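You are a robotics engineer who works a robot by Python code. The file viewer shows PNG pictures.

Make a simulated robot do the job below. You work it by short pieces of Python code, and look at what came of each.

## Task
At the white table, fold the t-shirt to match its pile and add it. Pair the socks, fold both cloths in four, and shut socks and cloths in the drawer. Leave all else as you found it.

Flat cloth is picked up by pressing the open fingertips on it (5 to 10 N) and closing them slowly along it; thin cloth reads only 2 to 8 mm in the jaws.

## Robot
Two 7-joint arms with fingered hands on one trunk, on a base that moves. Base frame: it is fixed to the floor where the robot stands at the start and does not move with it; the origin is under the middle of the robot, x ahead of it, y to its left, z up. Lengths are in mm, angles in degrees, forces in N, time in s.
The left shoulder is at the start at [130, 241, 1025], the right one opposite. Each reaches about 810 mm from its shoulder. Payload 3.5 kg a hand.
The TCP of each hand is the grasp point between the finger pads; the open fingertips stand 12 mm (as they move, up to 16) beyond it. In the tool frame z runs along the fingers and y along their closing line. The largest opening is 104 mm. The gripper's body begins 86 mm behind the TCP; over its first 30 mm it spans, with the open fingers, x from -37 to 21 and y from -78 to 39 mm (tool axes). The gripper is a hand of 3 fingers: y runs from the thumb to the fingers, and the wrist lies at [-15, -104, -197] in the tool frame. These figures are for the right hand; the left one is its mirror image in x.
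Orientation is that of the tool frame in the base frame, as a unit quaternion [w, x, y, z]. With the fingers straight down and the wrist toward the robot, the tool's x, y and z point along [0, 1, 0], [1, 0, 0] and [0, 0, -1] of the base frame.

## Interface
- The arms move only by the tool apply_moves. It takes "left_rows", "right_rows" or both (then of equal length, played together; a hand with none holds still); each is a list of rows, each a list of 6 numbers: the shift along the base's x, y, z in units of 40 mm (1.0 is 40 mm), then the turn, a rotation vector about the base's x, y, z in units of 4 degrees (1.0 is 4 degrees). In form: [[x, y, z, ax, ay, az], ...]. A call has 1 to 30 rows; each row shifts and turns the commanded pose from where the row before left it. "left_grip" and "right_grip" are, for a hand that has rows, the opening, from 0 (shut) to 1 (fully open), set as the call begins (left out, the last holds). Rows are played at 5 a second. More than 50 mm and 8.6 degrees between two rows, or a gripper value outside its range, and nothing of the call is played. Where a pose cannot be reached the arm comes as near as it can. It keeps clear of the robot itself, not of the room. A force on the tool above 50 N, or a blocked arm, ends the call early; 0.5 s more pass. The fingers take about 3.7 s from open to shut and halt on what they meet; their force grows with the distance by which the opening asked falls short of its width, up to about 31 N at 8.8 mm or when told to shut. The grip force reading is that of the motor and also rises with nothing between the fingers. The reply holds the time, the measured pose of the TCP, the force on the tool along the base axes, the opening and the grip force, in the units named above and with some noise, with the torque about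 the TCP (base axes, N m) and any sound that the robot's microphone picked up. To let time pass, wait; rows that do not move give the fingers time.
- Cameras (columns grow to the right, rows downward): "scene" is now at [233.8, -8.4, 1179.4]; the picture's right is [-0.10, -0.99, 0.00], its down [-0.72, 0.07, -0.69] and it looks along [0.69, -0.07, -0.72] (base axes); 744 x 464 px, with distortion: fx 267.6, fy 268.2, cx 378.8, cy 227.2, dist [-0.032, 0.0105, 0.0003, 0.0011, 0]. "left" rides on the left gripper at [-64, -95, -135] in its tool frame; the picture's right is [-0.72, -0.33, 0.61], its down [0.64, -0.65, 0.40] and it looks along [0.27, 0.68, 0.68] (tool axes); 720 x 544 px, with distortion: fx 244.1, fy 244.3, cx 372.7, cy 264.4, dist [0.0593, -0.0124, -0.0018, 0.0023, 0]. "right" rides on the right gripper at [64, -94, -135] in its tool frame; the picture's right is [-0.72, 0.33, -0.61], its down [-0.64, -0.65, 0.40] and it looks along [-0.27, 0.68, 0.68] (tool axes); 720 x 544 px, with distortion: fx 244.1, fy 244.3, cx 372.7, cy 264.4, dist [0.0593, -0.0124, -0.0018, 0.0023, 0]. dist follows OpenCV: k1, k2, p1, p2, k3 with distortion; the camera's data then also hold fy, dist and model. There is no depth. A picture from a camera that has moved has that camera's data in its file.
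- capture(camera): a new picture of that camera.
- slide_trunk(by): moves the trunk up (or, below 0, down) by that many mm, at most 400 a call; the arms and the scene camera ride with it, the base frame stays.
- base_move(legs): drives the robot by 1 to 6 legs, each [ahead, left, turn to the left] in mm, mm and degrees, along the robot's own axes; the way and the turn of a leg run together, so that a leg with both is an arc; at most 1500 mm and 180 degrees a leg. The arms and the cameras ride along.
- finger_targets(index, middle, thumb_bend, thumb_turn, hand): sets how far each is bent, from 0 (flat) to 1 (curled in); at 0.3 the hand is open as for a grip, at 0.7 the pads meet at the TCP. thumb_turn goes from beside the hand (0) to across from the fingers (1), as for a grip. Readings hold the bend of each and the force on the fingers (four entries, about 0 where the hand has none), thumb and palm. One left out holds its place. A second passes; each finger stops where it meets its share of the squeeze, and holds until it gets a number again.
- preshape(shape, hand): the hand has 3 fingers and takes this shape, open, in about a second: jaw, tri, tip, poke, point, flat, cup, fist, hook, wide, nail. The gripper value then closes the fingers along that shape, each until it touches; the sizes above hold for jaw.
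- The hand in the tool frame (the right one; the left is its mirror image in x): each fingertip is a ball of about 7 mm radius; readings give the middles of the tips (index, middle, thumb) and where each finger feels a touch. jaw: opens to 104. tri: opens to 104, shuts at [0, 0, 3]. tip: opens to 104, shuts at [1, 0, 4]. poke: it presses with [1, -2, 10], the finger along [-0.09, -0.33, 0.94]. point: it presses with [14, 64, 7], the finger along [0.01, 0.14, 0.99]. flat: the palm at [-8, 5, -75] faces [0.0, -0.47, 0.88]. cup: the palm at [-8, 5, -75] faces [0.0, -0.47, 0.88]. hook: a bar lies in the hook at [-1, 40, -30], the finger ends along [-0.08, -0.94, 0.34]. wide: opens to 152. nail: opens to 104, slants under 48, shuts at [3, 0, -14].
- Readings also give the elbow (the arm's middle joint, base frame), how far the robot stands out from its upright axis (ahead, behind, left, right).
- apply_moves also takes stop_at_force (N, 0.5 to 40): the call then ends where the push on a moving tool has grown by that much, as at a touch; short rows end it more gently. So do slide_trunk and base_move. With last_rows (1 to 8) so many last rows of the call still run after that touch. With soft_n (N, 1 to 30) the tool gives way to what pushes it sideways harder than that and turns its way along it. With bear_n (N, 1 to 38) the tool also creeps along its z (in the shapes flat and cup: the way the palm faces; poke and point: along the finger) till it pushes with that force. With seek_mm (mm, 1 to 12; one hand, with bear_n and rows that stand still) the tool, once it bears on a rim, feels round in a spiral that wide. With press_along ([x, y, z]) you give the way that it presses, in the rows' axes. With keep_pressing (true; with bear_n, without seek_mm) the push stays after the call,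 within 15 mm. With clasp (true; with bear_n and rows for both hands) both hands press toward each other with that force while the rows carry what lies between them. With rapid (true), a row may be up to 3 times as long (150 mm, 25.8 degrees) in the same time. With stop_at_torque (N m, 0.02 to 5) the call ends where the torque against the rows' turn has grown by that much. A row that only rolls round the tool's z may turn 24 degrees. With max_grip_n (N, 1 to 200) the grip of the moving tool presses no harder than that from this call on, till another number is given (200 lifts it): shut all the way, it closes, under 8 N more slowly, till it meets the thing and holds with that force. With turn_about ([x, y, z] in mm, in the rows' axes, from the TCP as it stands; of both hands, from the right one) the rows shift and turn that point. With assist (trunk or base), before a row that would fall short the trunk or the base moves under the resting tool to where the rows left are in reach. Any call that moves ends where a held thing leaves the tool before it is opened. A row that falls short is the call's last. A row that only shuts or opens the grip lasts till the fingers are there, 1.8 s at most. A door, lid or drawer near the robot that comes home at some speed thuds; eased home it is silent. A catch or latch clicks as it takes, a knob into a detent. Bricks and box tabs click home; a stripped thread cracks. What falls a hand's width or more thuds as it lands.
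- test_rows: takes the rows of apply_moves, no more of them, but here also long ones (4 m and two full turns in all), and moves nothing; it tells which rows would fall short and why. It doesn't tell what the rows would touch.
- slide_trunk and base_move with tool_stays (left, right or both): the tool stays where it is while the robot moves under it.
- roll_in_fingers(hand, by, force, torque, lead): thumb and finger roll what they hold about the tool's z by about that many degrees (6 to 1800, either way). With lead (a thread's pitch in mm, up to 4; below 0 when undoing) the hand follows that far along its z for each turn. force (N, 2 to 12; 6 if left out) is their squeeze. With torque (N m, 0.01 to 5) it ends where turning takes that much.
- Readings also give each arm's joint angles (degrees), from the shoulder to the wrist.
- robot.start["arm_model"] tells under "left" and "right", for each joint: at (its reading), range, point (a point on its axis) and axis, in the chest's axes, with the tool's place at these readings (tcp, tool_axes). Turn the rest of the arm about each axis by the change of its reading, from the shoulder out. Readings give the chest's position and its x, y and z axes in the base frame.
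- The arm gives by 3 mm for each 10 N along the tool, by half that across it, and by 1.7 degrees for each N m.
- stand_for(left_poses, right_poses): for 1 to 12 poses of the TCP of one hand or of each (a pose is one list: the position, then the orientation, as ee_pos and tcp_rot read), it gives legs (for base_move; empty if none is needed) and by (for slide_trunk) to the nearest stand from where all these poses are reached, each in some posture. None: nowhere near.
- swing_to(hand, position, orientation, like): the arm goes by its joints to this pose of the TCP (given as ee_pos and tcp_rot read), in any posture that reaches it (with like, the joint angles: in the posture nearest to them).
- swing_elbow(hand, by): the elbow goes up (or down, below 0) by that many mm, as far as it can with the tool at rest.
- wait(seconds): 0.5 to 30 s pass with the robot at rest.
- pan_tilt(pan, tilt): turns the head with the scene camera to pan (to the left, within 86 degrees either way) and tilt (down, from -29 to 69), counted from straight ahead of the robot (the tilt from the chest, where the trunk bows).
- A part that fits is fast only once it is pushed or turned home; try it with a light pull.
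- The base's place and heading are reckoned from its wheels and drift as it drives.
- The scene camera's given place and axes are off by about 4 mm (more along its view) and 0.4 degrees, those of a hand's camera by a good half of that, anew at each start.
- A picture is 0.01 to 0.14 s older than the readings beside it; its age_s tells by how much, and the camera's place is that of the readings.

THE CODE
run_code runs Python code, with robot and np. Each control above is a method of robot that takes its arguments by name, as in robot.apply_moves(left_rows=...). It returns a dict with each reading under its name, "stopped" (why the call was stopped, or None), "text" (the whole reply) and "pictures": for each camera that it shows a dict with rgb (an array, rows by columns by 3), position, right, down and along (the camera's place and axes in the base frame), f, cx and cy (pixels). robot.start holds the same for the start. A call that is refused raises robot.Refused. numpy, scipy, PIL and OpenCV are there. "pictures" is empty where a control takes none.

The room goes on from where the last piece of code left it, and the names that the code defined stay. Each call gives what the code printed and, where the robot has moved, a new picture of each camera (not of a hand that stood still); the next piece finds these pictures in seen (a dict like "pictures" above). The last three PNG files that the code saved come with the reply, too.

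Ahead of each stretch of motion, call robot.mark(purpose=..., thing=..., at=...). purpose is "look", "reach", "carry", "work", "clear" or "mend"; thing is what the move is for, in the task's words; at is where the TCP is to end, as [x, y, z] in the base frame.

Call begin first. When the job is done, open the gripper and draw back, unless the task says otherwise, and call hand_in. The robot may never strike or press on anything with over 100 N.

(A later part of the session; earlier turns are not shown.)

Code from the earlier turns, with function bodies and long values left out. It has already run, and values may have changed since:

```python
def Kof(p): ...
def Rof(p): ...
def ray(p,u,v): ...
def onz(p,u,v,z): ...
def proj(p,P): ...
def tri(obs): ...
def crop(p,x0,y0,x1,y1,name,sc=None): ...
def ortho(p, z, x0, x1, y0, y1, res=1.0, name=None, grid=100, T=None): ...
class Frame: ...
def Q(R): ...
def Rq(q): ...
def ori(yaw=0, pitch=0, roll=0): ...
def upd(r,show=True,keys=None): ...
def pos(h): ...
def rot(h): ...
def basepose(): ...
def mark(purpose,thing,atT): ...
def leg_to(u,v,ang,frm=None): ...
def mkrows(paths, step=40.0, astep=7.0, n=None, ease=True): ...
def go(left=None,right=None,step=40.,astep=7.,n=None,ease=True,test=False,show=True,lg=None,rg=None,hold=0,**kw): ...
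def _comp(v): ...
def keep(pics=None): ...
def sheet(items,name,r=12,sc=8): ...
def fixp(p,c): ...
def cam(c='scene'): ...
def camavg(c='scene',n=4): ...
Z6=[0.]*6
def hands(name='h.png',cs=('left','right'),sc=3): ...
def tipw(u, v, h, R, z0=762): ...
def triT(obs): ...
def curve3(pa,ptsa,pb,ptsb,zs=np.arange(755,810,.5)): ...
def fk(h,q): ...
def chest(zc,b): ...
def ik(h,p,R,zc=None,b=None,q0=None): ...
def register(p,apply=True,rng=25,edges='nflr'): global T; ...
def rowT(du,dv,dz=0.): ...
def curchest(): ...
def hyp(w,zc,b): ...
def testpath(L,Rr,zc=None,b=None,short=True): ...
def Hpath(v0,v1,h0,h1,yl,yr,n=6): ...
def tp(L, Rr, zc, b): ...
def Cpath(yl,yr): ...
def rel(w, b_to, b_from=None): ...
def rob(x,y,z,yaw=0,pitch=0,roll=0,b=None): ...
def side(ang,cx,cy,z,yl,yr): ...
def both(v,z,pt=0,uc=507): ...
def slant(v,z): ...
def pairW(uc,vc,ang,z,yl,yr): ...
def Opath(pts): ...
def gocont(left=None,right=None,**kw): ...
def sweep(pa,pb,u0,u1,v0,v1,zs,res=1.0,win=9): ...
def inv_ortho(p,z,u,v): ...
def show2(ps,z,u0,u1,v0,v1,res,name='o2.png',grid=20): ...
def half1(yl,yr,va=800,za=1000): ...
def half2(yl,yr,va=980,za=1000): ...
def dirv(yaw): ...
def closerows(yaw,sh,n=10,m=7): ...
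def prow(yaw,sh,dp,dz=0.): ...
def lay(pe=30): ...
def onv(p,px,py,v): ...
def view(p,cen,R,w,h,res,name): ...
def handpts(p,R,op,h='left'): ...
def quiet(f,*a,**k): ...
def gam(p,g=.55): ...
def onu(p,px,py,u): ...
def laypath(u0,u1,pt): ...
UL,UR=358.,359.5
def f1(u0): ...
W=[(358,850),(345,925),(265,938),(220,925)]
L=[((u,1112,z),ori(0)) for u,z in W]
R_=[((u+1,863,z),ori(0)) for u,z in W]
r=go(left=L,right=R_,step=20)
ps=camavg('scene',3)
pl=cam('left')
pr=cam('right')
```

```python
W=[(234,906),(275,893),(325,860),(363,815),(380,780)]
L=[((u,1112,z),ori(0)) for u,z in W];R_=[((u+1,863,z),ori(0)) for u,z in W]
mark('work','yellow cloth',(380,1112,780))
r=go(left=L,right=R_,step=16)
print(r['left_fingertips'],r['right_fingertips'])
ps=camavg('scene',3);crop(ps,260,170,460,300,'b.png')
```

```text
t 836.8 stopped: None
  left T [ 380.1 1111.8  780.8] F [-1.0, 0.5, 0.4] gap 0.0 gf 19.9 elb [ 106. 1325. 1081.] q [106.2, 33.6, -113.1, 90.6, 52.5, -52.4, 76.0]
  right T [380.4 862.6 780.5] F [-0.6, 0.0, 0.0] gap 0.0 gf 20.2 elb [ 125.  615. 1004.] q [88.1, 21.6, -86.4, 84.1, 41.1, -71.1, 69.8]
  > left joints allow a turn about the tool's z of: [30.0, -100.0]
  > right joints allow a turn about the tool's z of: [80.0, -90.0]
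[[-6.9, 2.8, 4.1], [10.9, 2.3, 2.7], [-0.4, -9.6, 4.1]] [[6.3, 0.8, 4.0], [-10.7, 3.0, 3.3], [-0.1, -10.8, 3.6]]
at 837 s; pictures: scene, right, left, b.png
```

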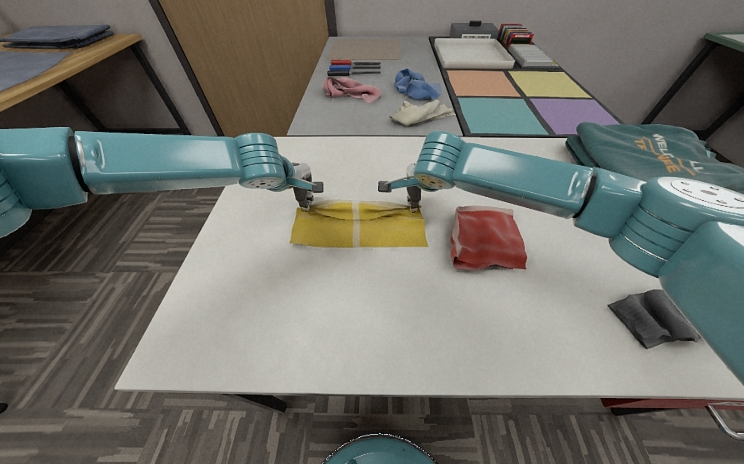

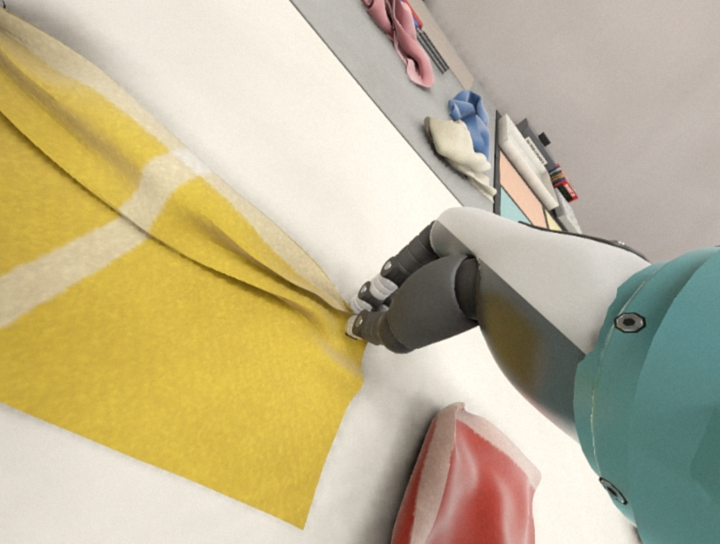

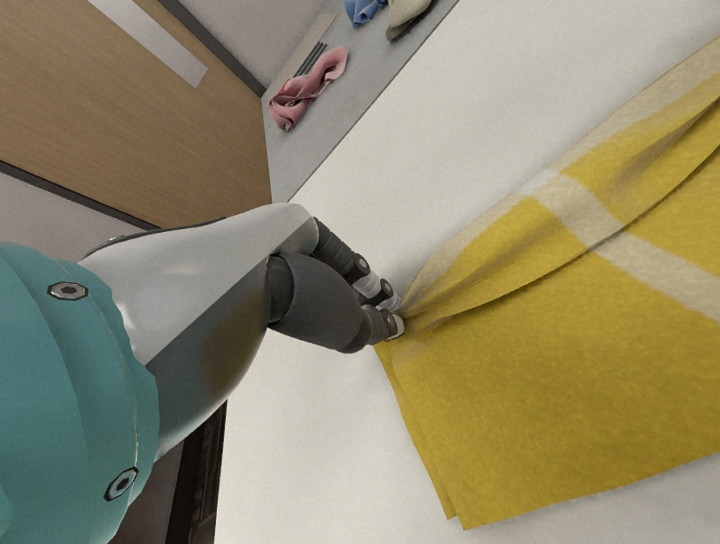

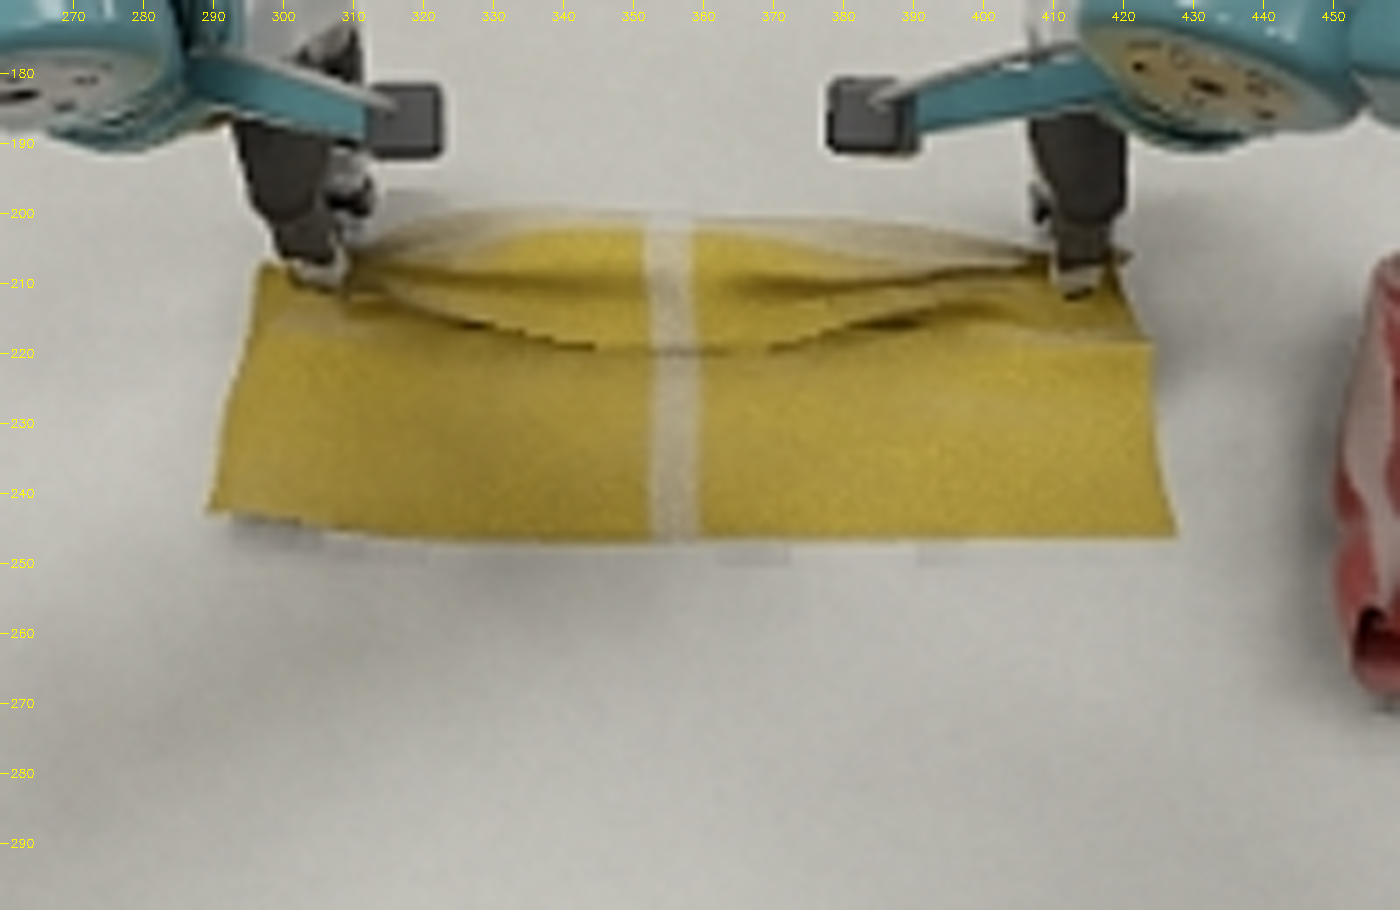

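```python
mark('clear','yellow cloth',(415,1112,830))
r=robot.apply_moves(left_rows=[Z6]*4,right_rows=[Z6]*4,left_grip=0.2,right_grip=0.2);upd(r,False)
W=[(400,779),(420,783),(425,830)]
L=[((u,1112,z),ori(0)) for u,z in W];R_=[((u+1,863,z),ori(0)) for u,z in W]
r=gocont(left=L,right=R_,step=14)
ps=camavg('scene',4);pl=camavg('left',2);pr=camavg('right',2)
show2([ps,pl,pr],766,220,460,800,1180,0.75,'a.png',grid=20)
crop(ps,270,170,450,280,'b.png')
```

```text
t 840.5 stopped: None
  left T [ 424.5 1111.4  829.3] F [-0.8, 0.9, -0.1] gap 22.3 gf 0.0 elb [ 116. 1306. 1099.] q [109.9, 29.6, -110.3, 79.2, 64.5, -51.7, 63.3]
  right T [426.2 862.7 829.9] F [-0.5, 0.2, 0.4] gap 19.1 gf 0.1 elb [ 138.  637. 1032.] q [93.8, 17.3, -83.5, 72.0, 48.3, -69.6, 60.3]
  > left joints allow a turn about the tool's z of: [70.0, -80.0]
  > right joints allow a turn about the tool's z of: [60.0, -70.0]
at 841 s; pictures: scene, right, left, a.png, b.png
```

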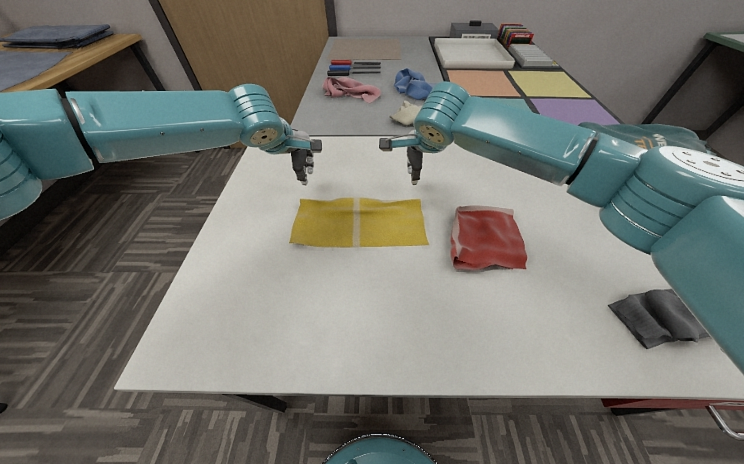

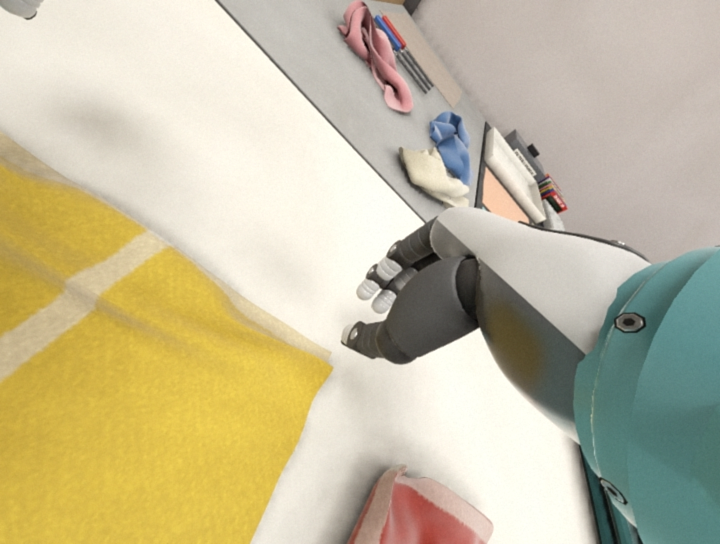

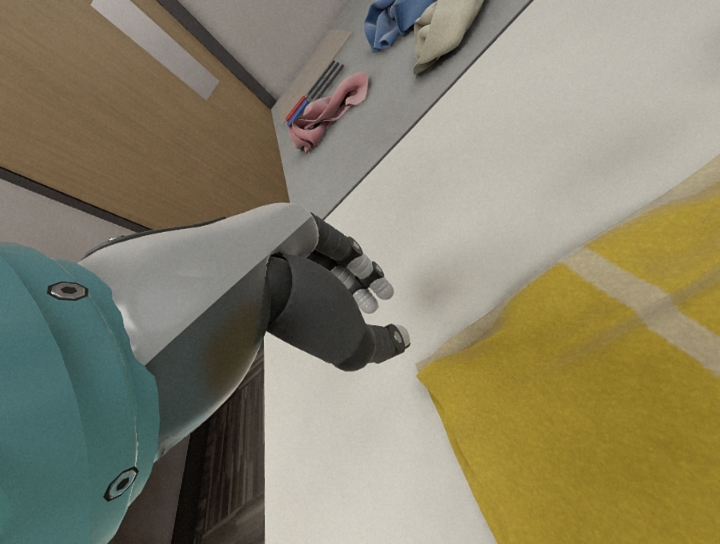

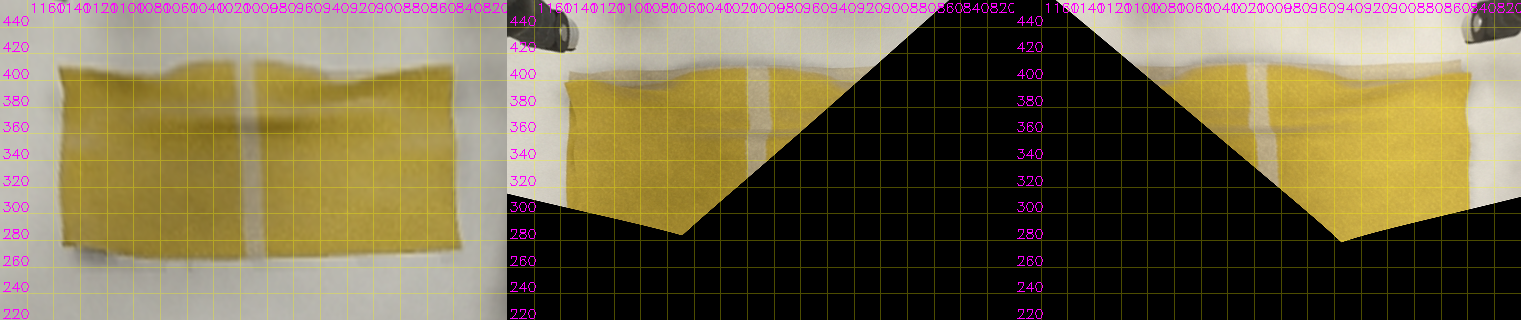

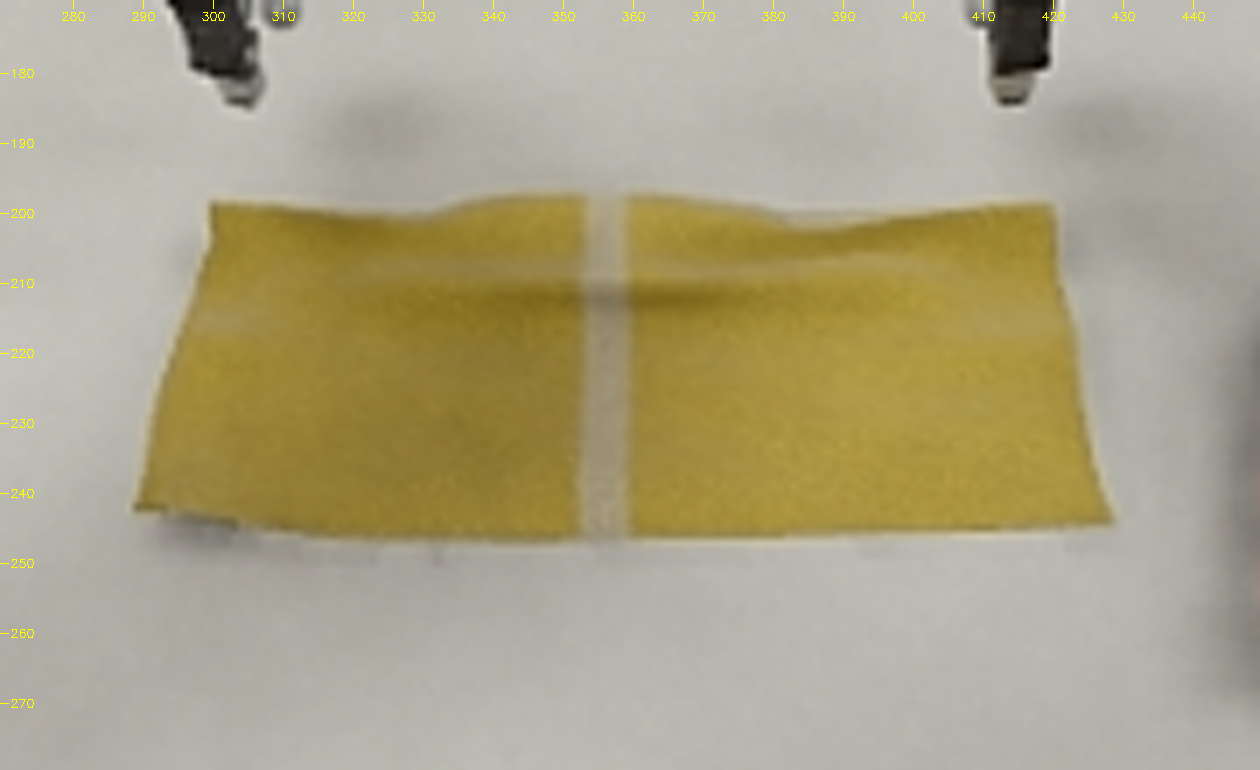

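```python
VM=986.
UN,UF=296.,388.
def f2(W): return [((UN,v,z),ori(-90)) for v,z in W],[((UF,v,z),ori(90)) for v,z in W]
AL=[((360,1110,850),ori(-45)),((UN,1020,840),ori(-90)),((UN,VM,800),ori(-90)),((UN,VM,773),ori(-90))]
AR=[((410,880,850),ori(45)),((UF,950,840),ori(90)),((UF,VM,800),ori(90)),((UF,VM,773),ori(90))]
t=go(left=AL,right=AR,test=True)
for W in ([(VM,930),(1000,925),(985,906),(945,893),(895,860),(857,815),(840,783),(800,790)],[(VM,930),(850,925),(865,906),(905,893),(955,860),(993,815),(1010,783),(1045,790)]):
    L,R_=f2(W);t=go(left=AL+L,right=AR+R_,test=True)
```

```text
TEST 18 right hand would fall short: row 16, 17 (row 16: the arm is stretched; short by 11.0 mm and 0.0 degrees; the last pose is in reach with the trunk moved by -150.0 mm; with assist the robot looks for a place from which the rows are in reach)
left fingertips at the last pose, as now bent (base frame): [[627.0, 513.0, 769.0], [643.0, 518.0, 769.0], [622.0, 549.0, 771.0]]
right fingertips at the last pose, as now bent (base frame): [[704.0, 575.0, 769.0], [720.0, 579.0, 769.0], [721.0, 541.0, 770.0]]
TEST 31 right hand would fall short: row 9, 10, 11 (row 9: the arm is stretched; short by 64.0 mm and 0.0 degrees; another posture of the arm reaches the last pose; with assist the robot looks for a place from which the rows are in reach)
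left fingertips at the last pose, as now bent (base frame): [[683.0, 335.0, 786.0], [699.0, 340.0, 786.0], [678.0, 371.0, 787.0]]
right fingertips at the last pose, as now bent (base frame): [[759.0, 397.0, 786.0], [776.0, 401.0, 786.0], [776.0, 364.0, 787.0]]
TEST 36 right hand would fall short: row 9, 10, 11, 12, 17, 18 (row 9: the arm is stretched; short by 36.0 mm and 1.0 degrees; the last pose is in reach with the trunk moved by -100.0 mm; with assist the robot looks for a place from which the rows are in reach)
left fingertips at the last pose, as now bent (base frame): [[610.0, 570.0, 786.0], [626.0, 575.0, 786.0], [605.0, 606.0, 787.0]]
right fingertips at the last pose, as now bent (base frame): [[686.0, 631.0, 786.0], [703.0, 636.0, 786.0], [703.0, 598.0, 787.0]]
at 841 s; pictures: scene
```

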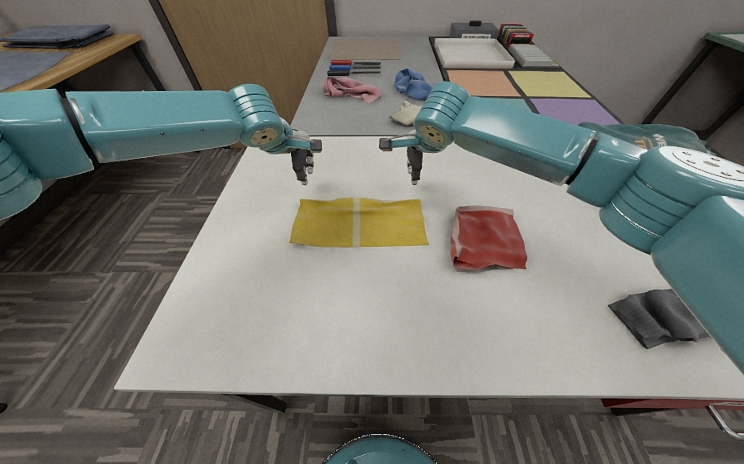

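```python
def sh(P,du,dv): return [((p[0]-du,p[1]-dv,p[2]),R) for p,R in P]
for du,dv in ((28,0),(28,30),(28,-30)):
  print('==',du,dv)
  for W in ([(VM,930),(1000,925),(985,906),(945,893),(895,860),(857,815),(840,783),(800,790)],):
    L,R_=f2(W);t=go(left=sh(AL+L,du,dv),right=sh(AR+R_,du,dv),test=True)
```

```text
== 28 0
TEST 31 every row is in reach
left fingertips at the last pose, as now bent (base frame): [[656.0, 327.0, 786.0], [672.0, 332.0, 786.0], [651.0, 363.0, 787.0]]
right fingertips at the last pose, as now bent (base frame): [[732.0, 389.0, 786.0], [749.0, 393.0, 786.0], [749.0, 355.0, 787.0]]
== 28 30
TEST 31 every row is in reach
left fingertips at the last pose, as now bent (base frame): [[665.0, 298.0, 786.0], [681.0, 304.0, 786.0], [660.0, 335.0, 787.0]]
right fingertips at the last pose, as now bent (base frame): [[741.0, 360.0, 786.0], [758.0, 364.0, 786.0], [758.0, 327.0, 787.0]]
== 28 -30
TEST 31 every row is in reach
left fingertips at the last pose, as now bent (base frame): [[647.0, 356.0, 786.0], [663.0, 361.0, 786.0], [642.0, 392.0, 787.0]]
right fingertips at the last pose, as now bent (base frame): [[724.0, 417.0, 786.0], [740.0, 422.0, 786.0], [740.0, 384.0, 787.0]]
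at 841 s; pictures: scene
```

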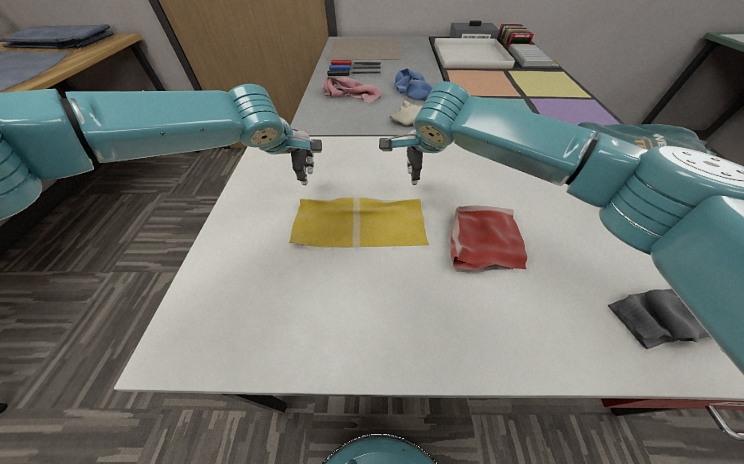

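```python
mark('reach','yellow cloth',(UN,VM,800))
r=robot.base_move(legs=[[28,0,0]]);upd(r,False);register(cam('scene'));print(basepose())
t=go(left=AL[:3],right=AR[:3],test=True)
if 'every row is in reach' in t['text']:
    r=go(left=AL[:3],right=AR[:3],lg=0.55,rg=0.55,step=30)
    pl=camavg('left',2);pr=camavg('right',2)
    show2([pl,pr],766,230,450,800,1180,0.55,'a.png',grid=20);hands()
```

```text
reg [-1.98 -0.38 -0.13] {'n': (35, -0.1), 'f': (13, -6.0), 'l': (32, 0.0), 'r': (5, -2.6)}
[-2.37677236e+02  9.36577765e+02  6.67474341e-01]
TEST 18 every row is in reach
left fingertips at the last pose, as now bent (base frame): [[626.0, 512.0, 797.0], [642.0, 517.0, 797.0], [621.0, 548.0, 798.0]]
right fingertips at the last pose, as now bent (base frame): [[702.0, 574.0, 796.0], [719.0, 578.0, 796.0], [719.0, 541.0, 798.0]]
t 846.0 stopped: None
  left T [296.2 985.7 800.4] F [-1.4, -1.8, -0.9] gap 56.2 gf 0.0 elb [ 143. 1307. 1056.] q [99.8, 30.1, -99.5, 88.1, 111.7, -48.4, -43.7]
  right T [387.2 985.3 800.4] F [1.8, -2.3, -1.1] gap 57.2 gf 0.1 elb [ 167.  730. 1012.] q [89.1, -0.6, -72.2, 39.3, 97.7, -67.6, -58.2]
  > left joints allow a turn about the tool's z of: [80.0, -20.0]
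  > right joints allow a turn about the tool's z of: [80.0, 0.0]
at 846 s; pictures: scene, right, left, a.png, h.png
```

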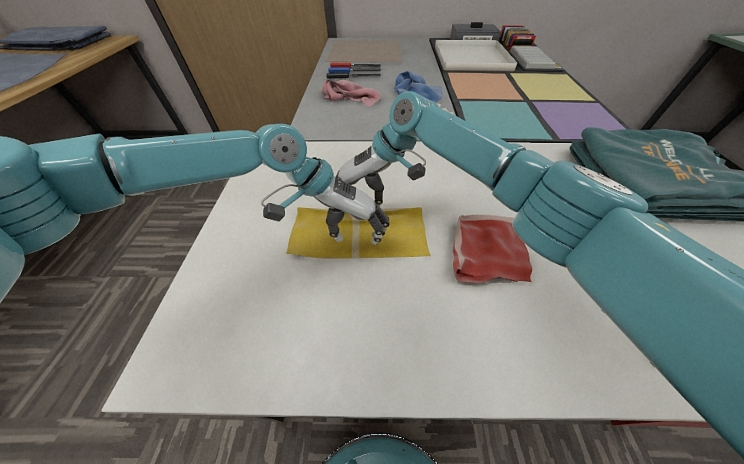

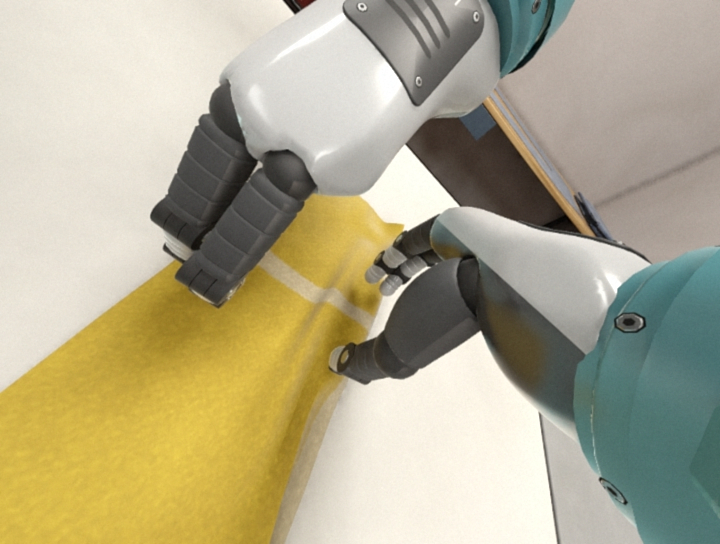

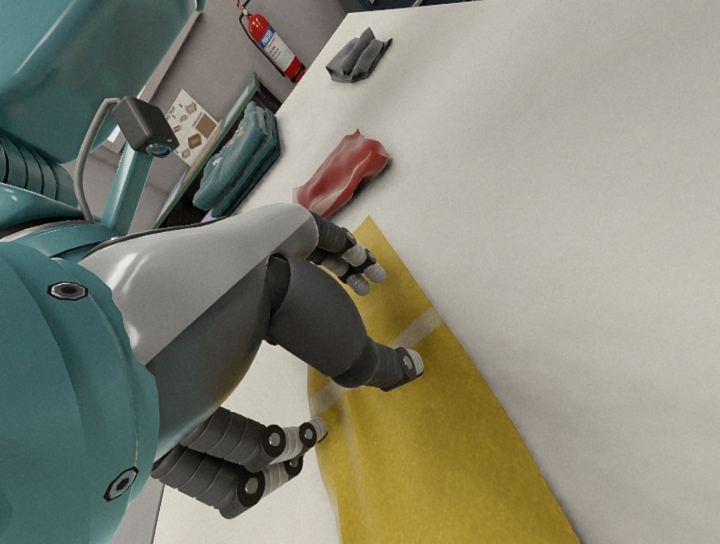

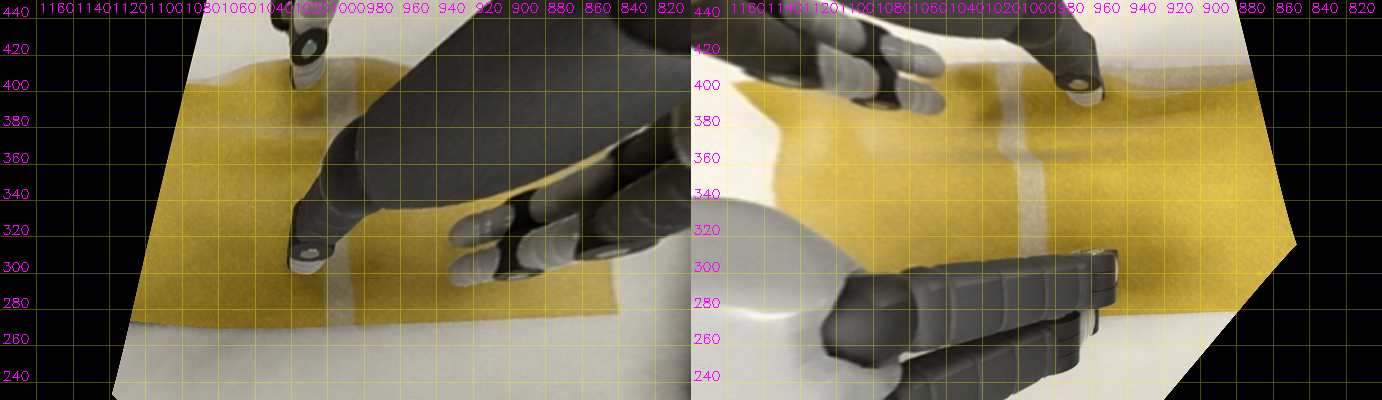

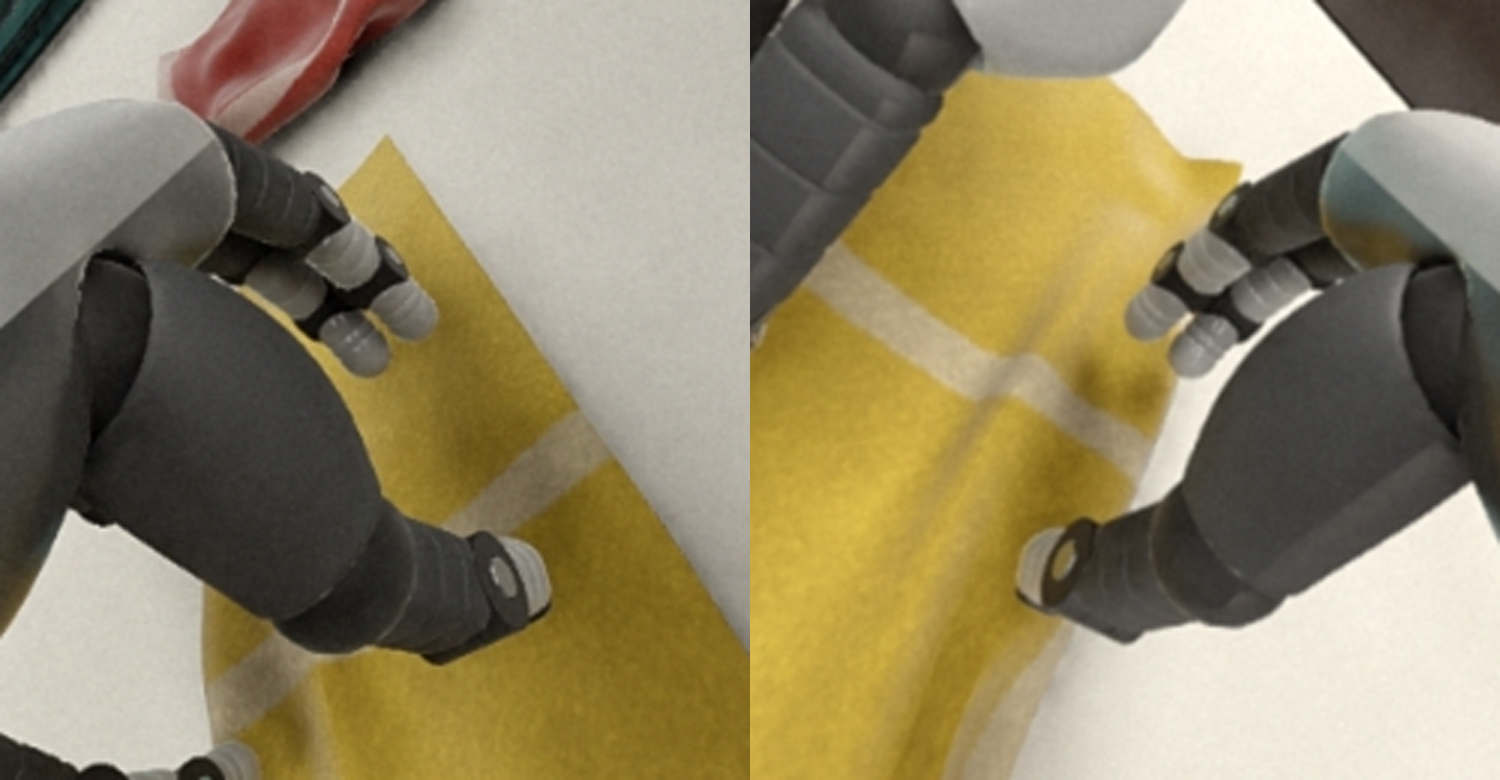

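```python
UN,UF,VM=299.,390.,987.5
L,R_=f2([(VM,779)])
t=go(left=f2([(VM,771)])[0],right=f2([(VM,771)])[1],test=True)
go(left=L,right=R_,step=12,show=False)
mark('work','yellow cloth',(UN,VM,773))
r=robot.apply_moves(left_rows=[Z6]*4,right_rows=[Z6]*4,bear_n=7);upd(r,True)
hands('h0.png')
r=robot.apply_moves(left_rows=[Z6]*12,right_rows=[Z6]*12,left_grip=0,right_grip=0,bear_n=7,max_grip_n=20);upd(r,True)
print(r['left_fingertips'],r['right_fingertips'])
hands()
```

```text
TEST 1 every row is in reach
left fingertips at the last pose, as now bent (base frame): [[633.0, 498.0, 767.0], [649.0, 502.0, 767.0], [617.0, 568.0, 768.0]]
right fingertips at the last pose, as now bent (base frame): [[699.0, 593.0, 767.0], [715.0, 598.0, 767.0], [726.0, 526.0, 768.0]]
t 848.7 stopped: None
  left T [299.2 987.3 772.6] F [-2.2, -0.3, 8.3] gap 56.9 gf 0.1 elb [ 143. 1303. 1038.] q [96.0, 29.4, -99.4, 85.3, 111.0, -46.8, -46.9]
  right T [390.2 988.9 772.3] F [1.5, -3.1, 5.6] gap 56.5 gf 0.0 elb [ 164.  748. 1008.] q [88.6, -3.9, -77.2, 31.4, 103.4, -64.3, -64.3]
  > left_mean force: [-1.52, -1.25, 4.59]
  > right_mean force: [1.39, -2.58, 3.65]
  > left joints allow a turn about the tool's z of: [80.0, -20.0]
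  > right joints allow a turn about the tool's z of: [80.0, 0.0]
t 851.6 stopped: None
  left T [299.9 987.2 773.6] F [1.3, -2.0, 6.2] gap 0.0 gf 19.7 elb [ 143. 1303. 1039.] q [96.2, 29.3, -99.5, 85.5, 110.6, -46.7, -46.5]
  right T [390.2 988.4 773. ] F [0.6, -4.3, 6.8] gap 0.0 gf 19.6 elb [ 164.  749. 1009.] q [88.9, -4.2, -77.3, 31.1, 103.1, -64.7, -64.0]
  > left_mean force: [-0.19, -2.64, 7.19]
  > right_mean force: [1.26, -2.47, 7.33]
  > left joints allow a turn about the tool's z of: [80.0, -20.0]
  > right joints allow a turn about the tool's z of: [80.0, 0.0]
[[-7.6, 0.7, 4.3], [9.7, 3.1, 3.8], [-0.1, -13.0, 4.6]] [[6.6, 2.8, 4.0], [-11.9, 1.7, 4.1], [-1.1, -12.0, 3.9]]
at 852 s; pictures: scene, right, left, h0.png, h.png
```

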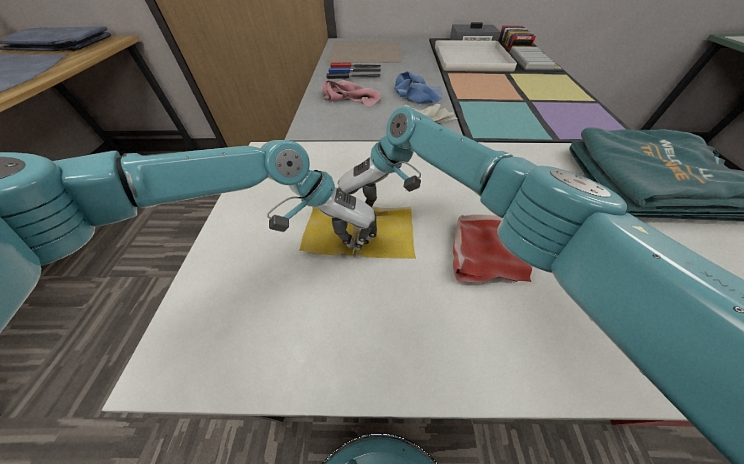

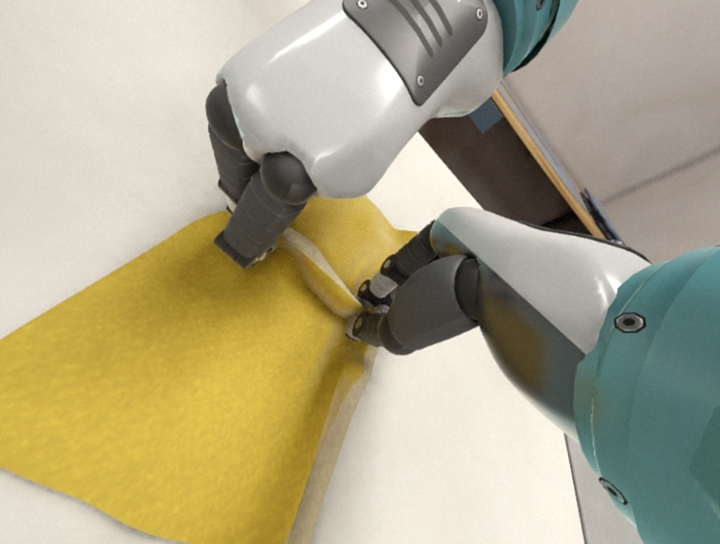

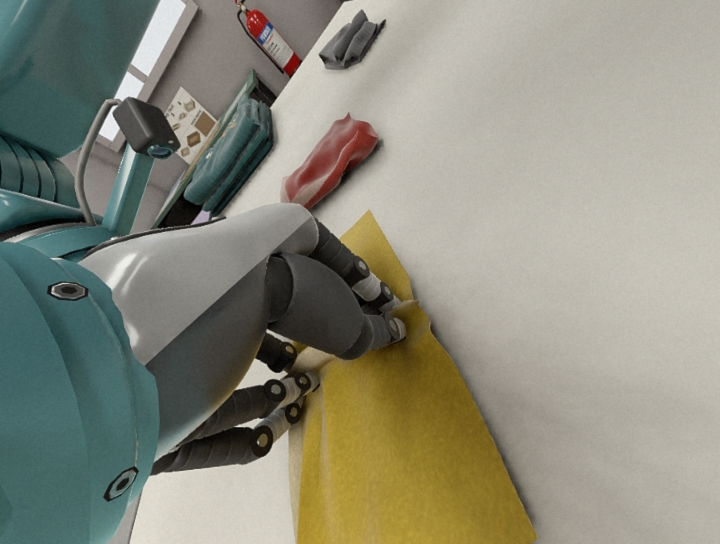

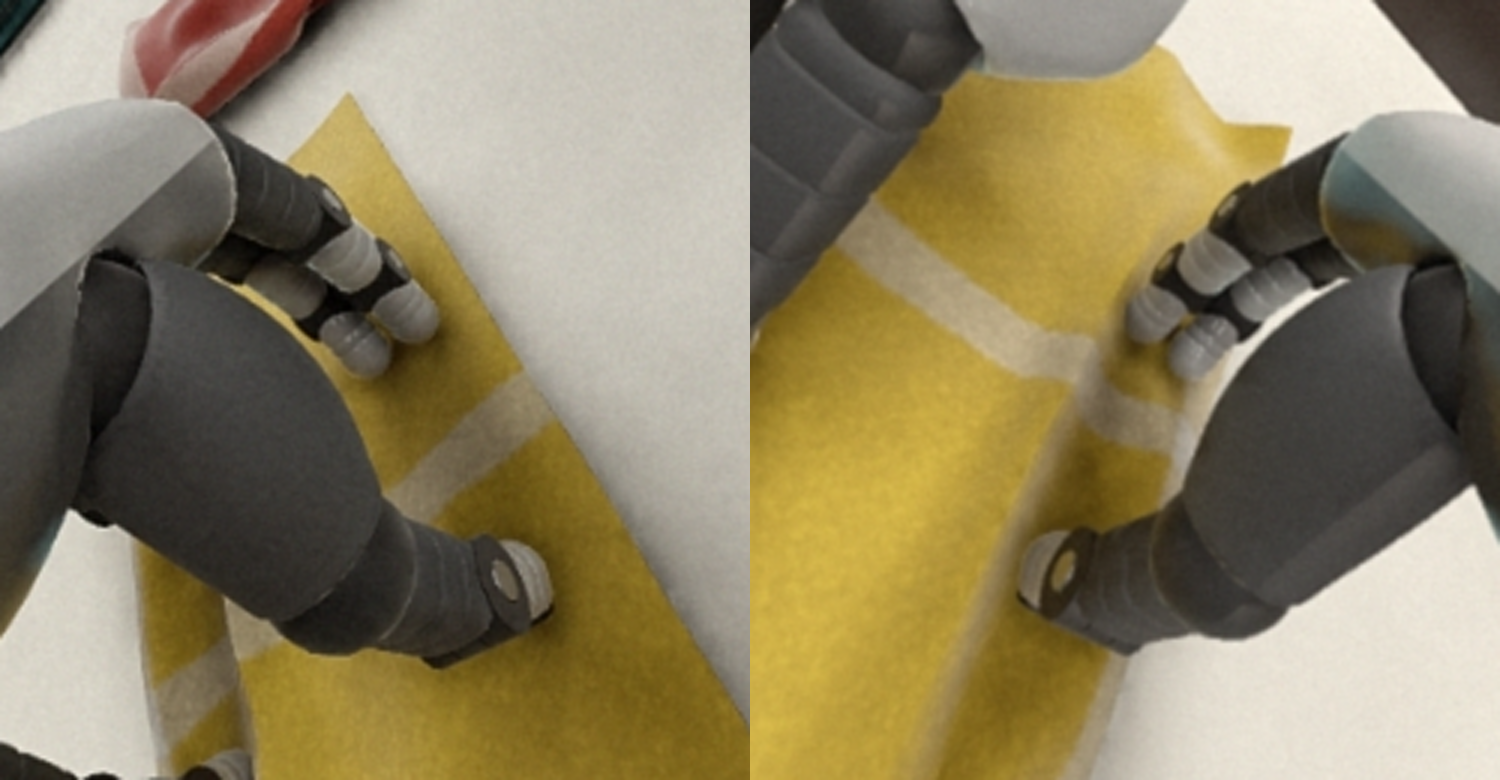

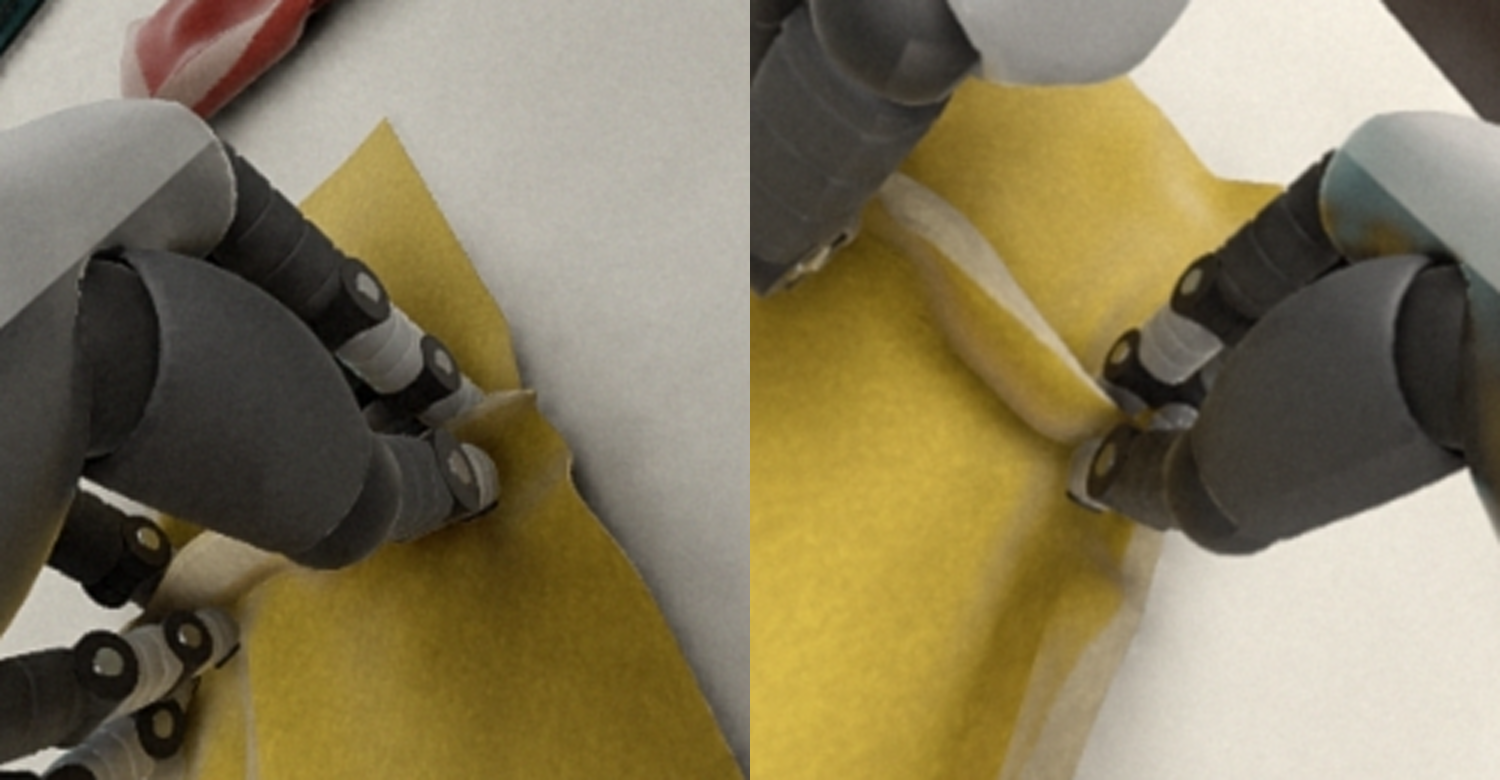

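```python
W=[(0,VM,850),(-20,995,925)]
L=[((UN+du,v,z),ori(-90)) for du,v,z in W];R_=[((UF+du+2,v,z),ori(90)) for du,v,z in W]
t=go(left=L,right=R_,test=True)
if 'every row is in reach' in t['text']:
    mark('work','yellow cloth',(UN-20,995,925))
    r=go(left=L,right=R_,step=16)
    print(r['left_fingertips'],r['right_fingertips'])
    ps=camavg('scene',3);crop(ps,270,150,450,300,'b.png')
```

```text
TEST 5 every row is in reach
left fingertips at the last pose, as now bent (base frame): [[600.0, 532.0, 916.0], [615.0, 534.0, 916.0], [602.0, 547.0, 916.0]]
right fingertips at the last pose, as now bent (base frame): [[689.0, 560.0, 917.0], [707.0, 567.0, 917.0], [700.0, 550.0, 917.0]]
t 854.5 stopped: None
  left T [277.8 996.2 919.5] F [0.1, -1.4, -2.1] gap 0.0 gf 20.2 elb [ 131. 1326. 1115.] q [111.6, 34.4, -93.8, 95.3, 117.0, -59.0, -35.4]
  right T [372.  995.  920.2] F [0.9, -2.5, -1.7] gap 0.0 gf 19.9 elb [ 177.  708. 1083.] q [103.2, 3.6, -79.1, 50.3, 108.6, -71.0, -46.4]
  > left joints allow a turn about the tool's z of: [80.0, -180.0]
  > right joints allow a turn about the tool's z of: [80.0, -10.0]
[[-6.2, 0.5, 4.3], [9.7, 3.1, 3.8], [1.4, -13.0, 4.1]] [[7.5, 1.0, 3.5], [-11.9, 1.7, 4.1], [0.1, -10.8, 4.5]]
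at 855 s; pictures: scene, right, left, b.png
```

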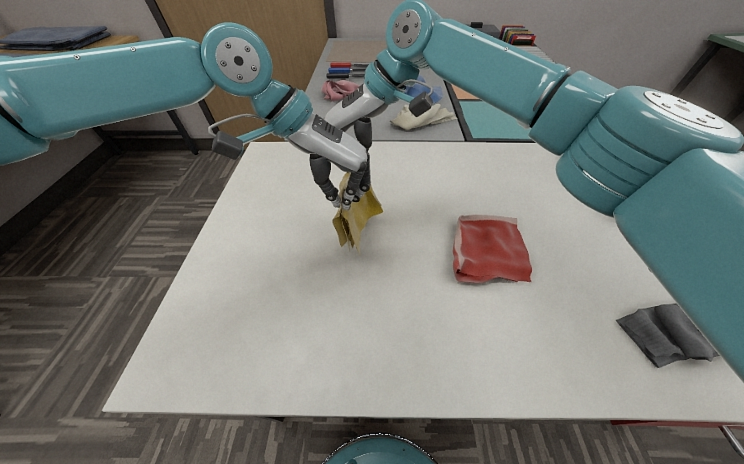

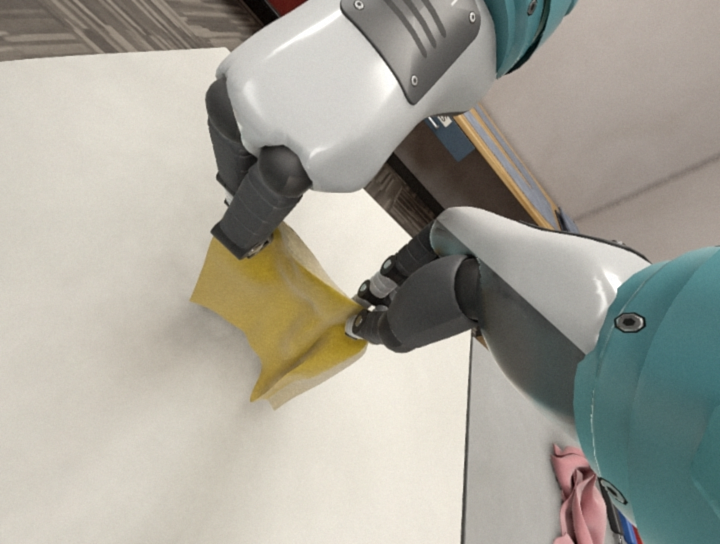

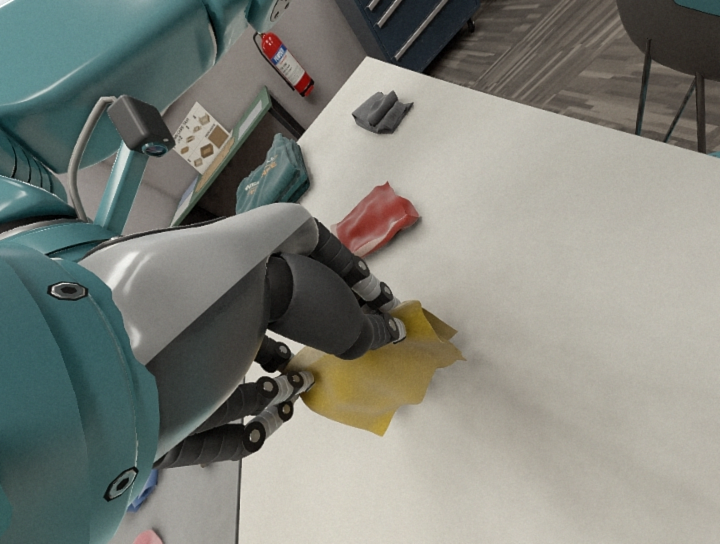

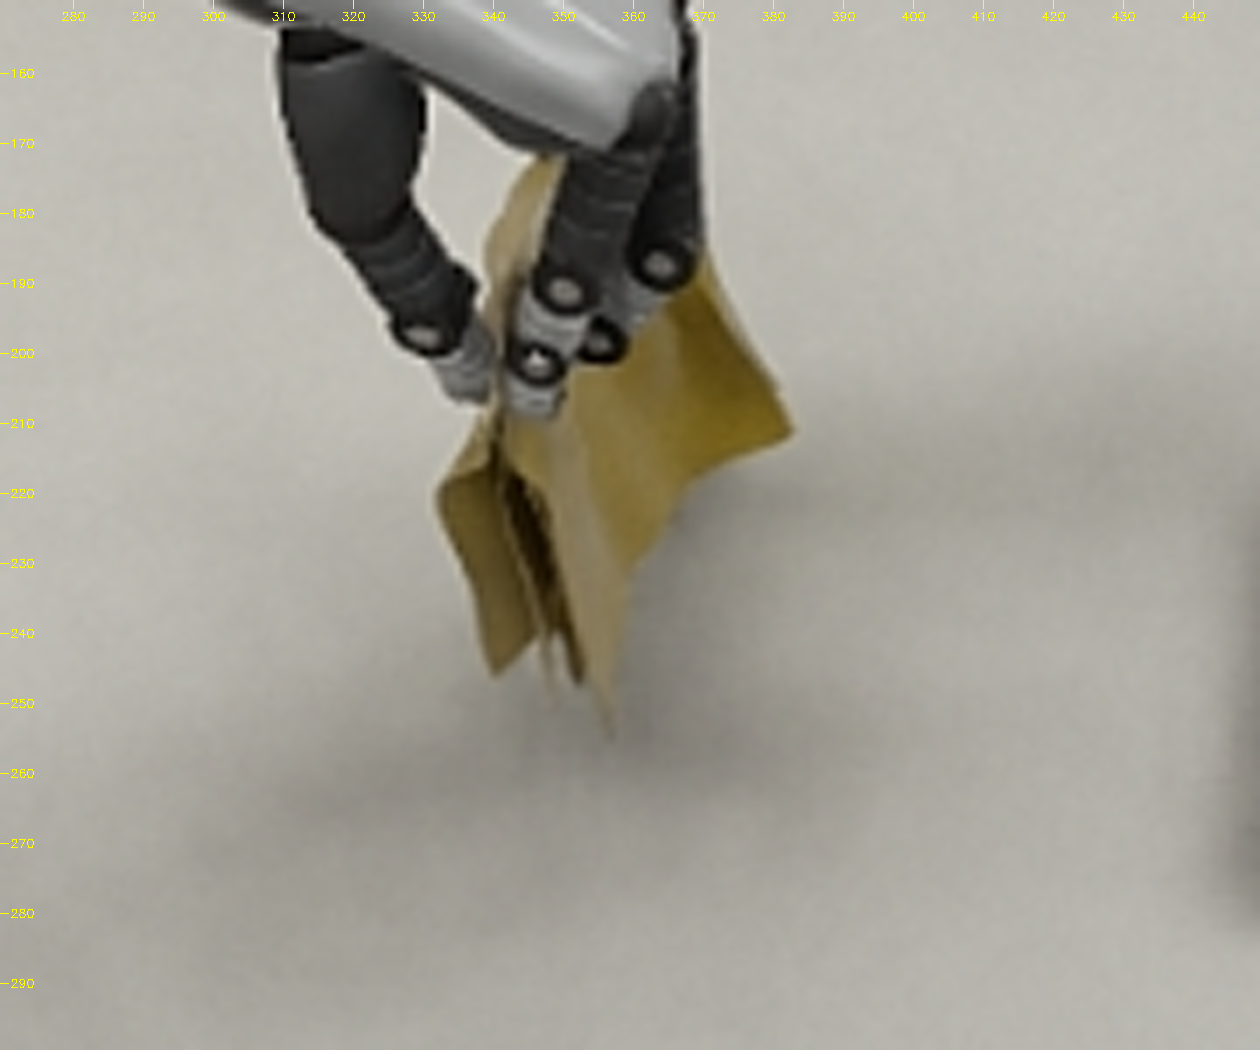

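```python
ps=camavg('scene',3);pl=camavg('left',2);pr=camavg('right',2)
print(pos('left'),pos('right'))
print('R far',triT([(ps,383,211.5),(pr,251,402)]))
print('R near',triT([(ps,357,255),(pr,191,300)]),triT([(ps,357,255),(pl,458,332)]))
print('L near',triT([(ps,340.5,246),(pl,465,360)]))
print('L far',triT([(pl,383,436),(pr,274,409)]))
crop(pl,280,260,500,460,'a.png');crop(pr,170,200,390,430,'b.png')
```

```text
[277.83732902 996.23438868 919.5       ] [371.99367565 994.98443317 920.2       ]
R far (array([365.1, 933.7, 801.4]), [1.9, 1.9])
R near (array([268.7, 983.9, 775. ]), [0.0, 0.0]) (array([266.4, 983. , 779.5]), [0.8, 0.8])
L near (array([ 273.3, 1015.3,  799.1]), [0.1, 0.1])
L far (array([453.8, 984.7, 660.7]), [31.9, 31.9])
at 856 s; pictures: a.png, b.png
```

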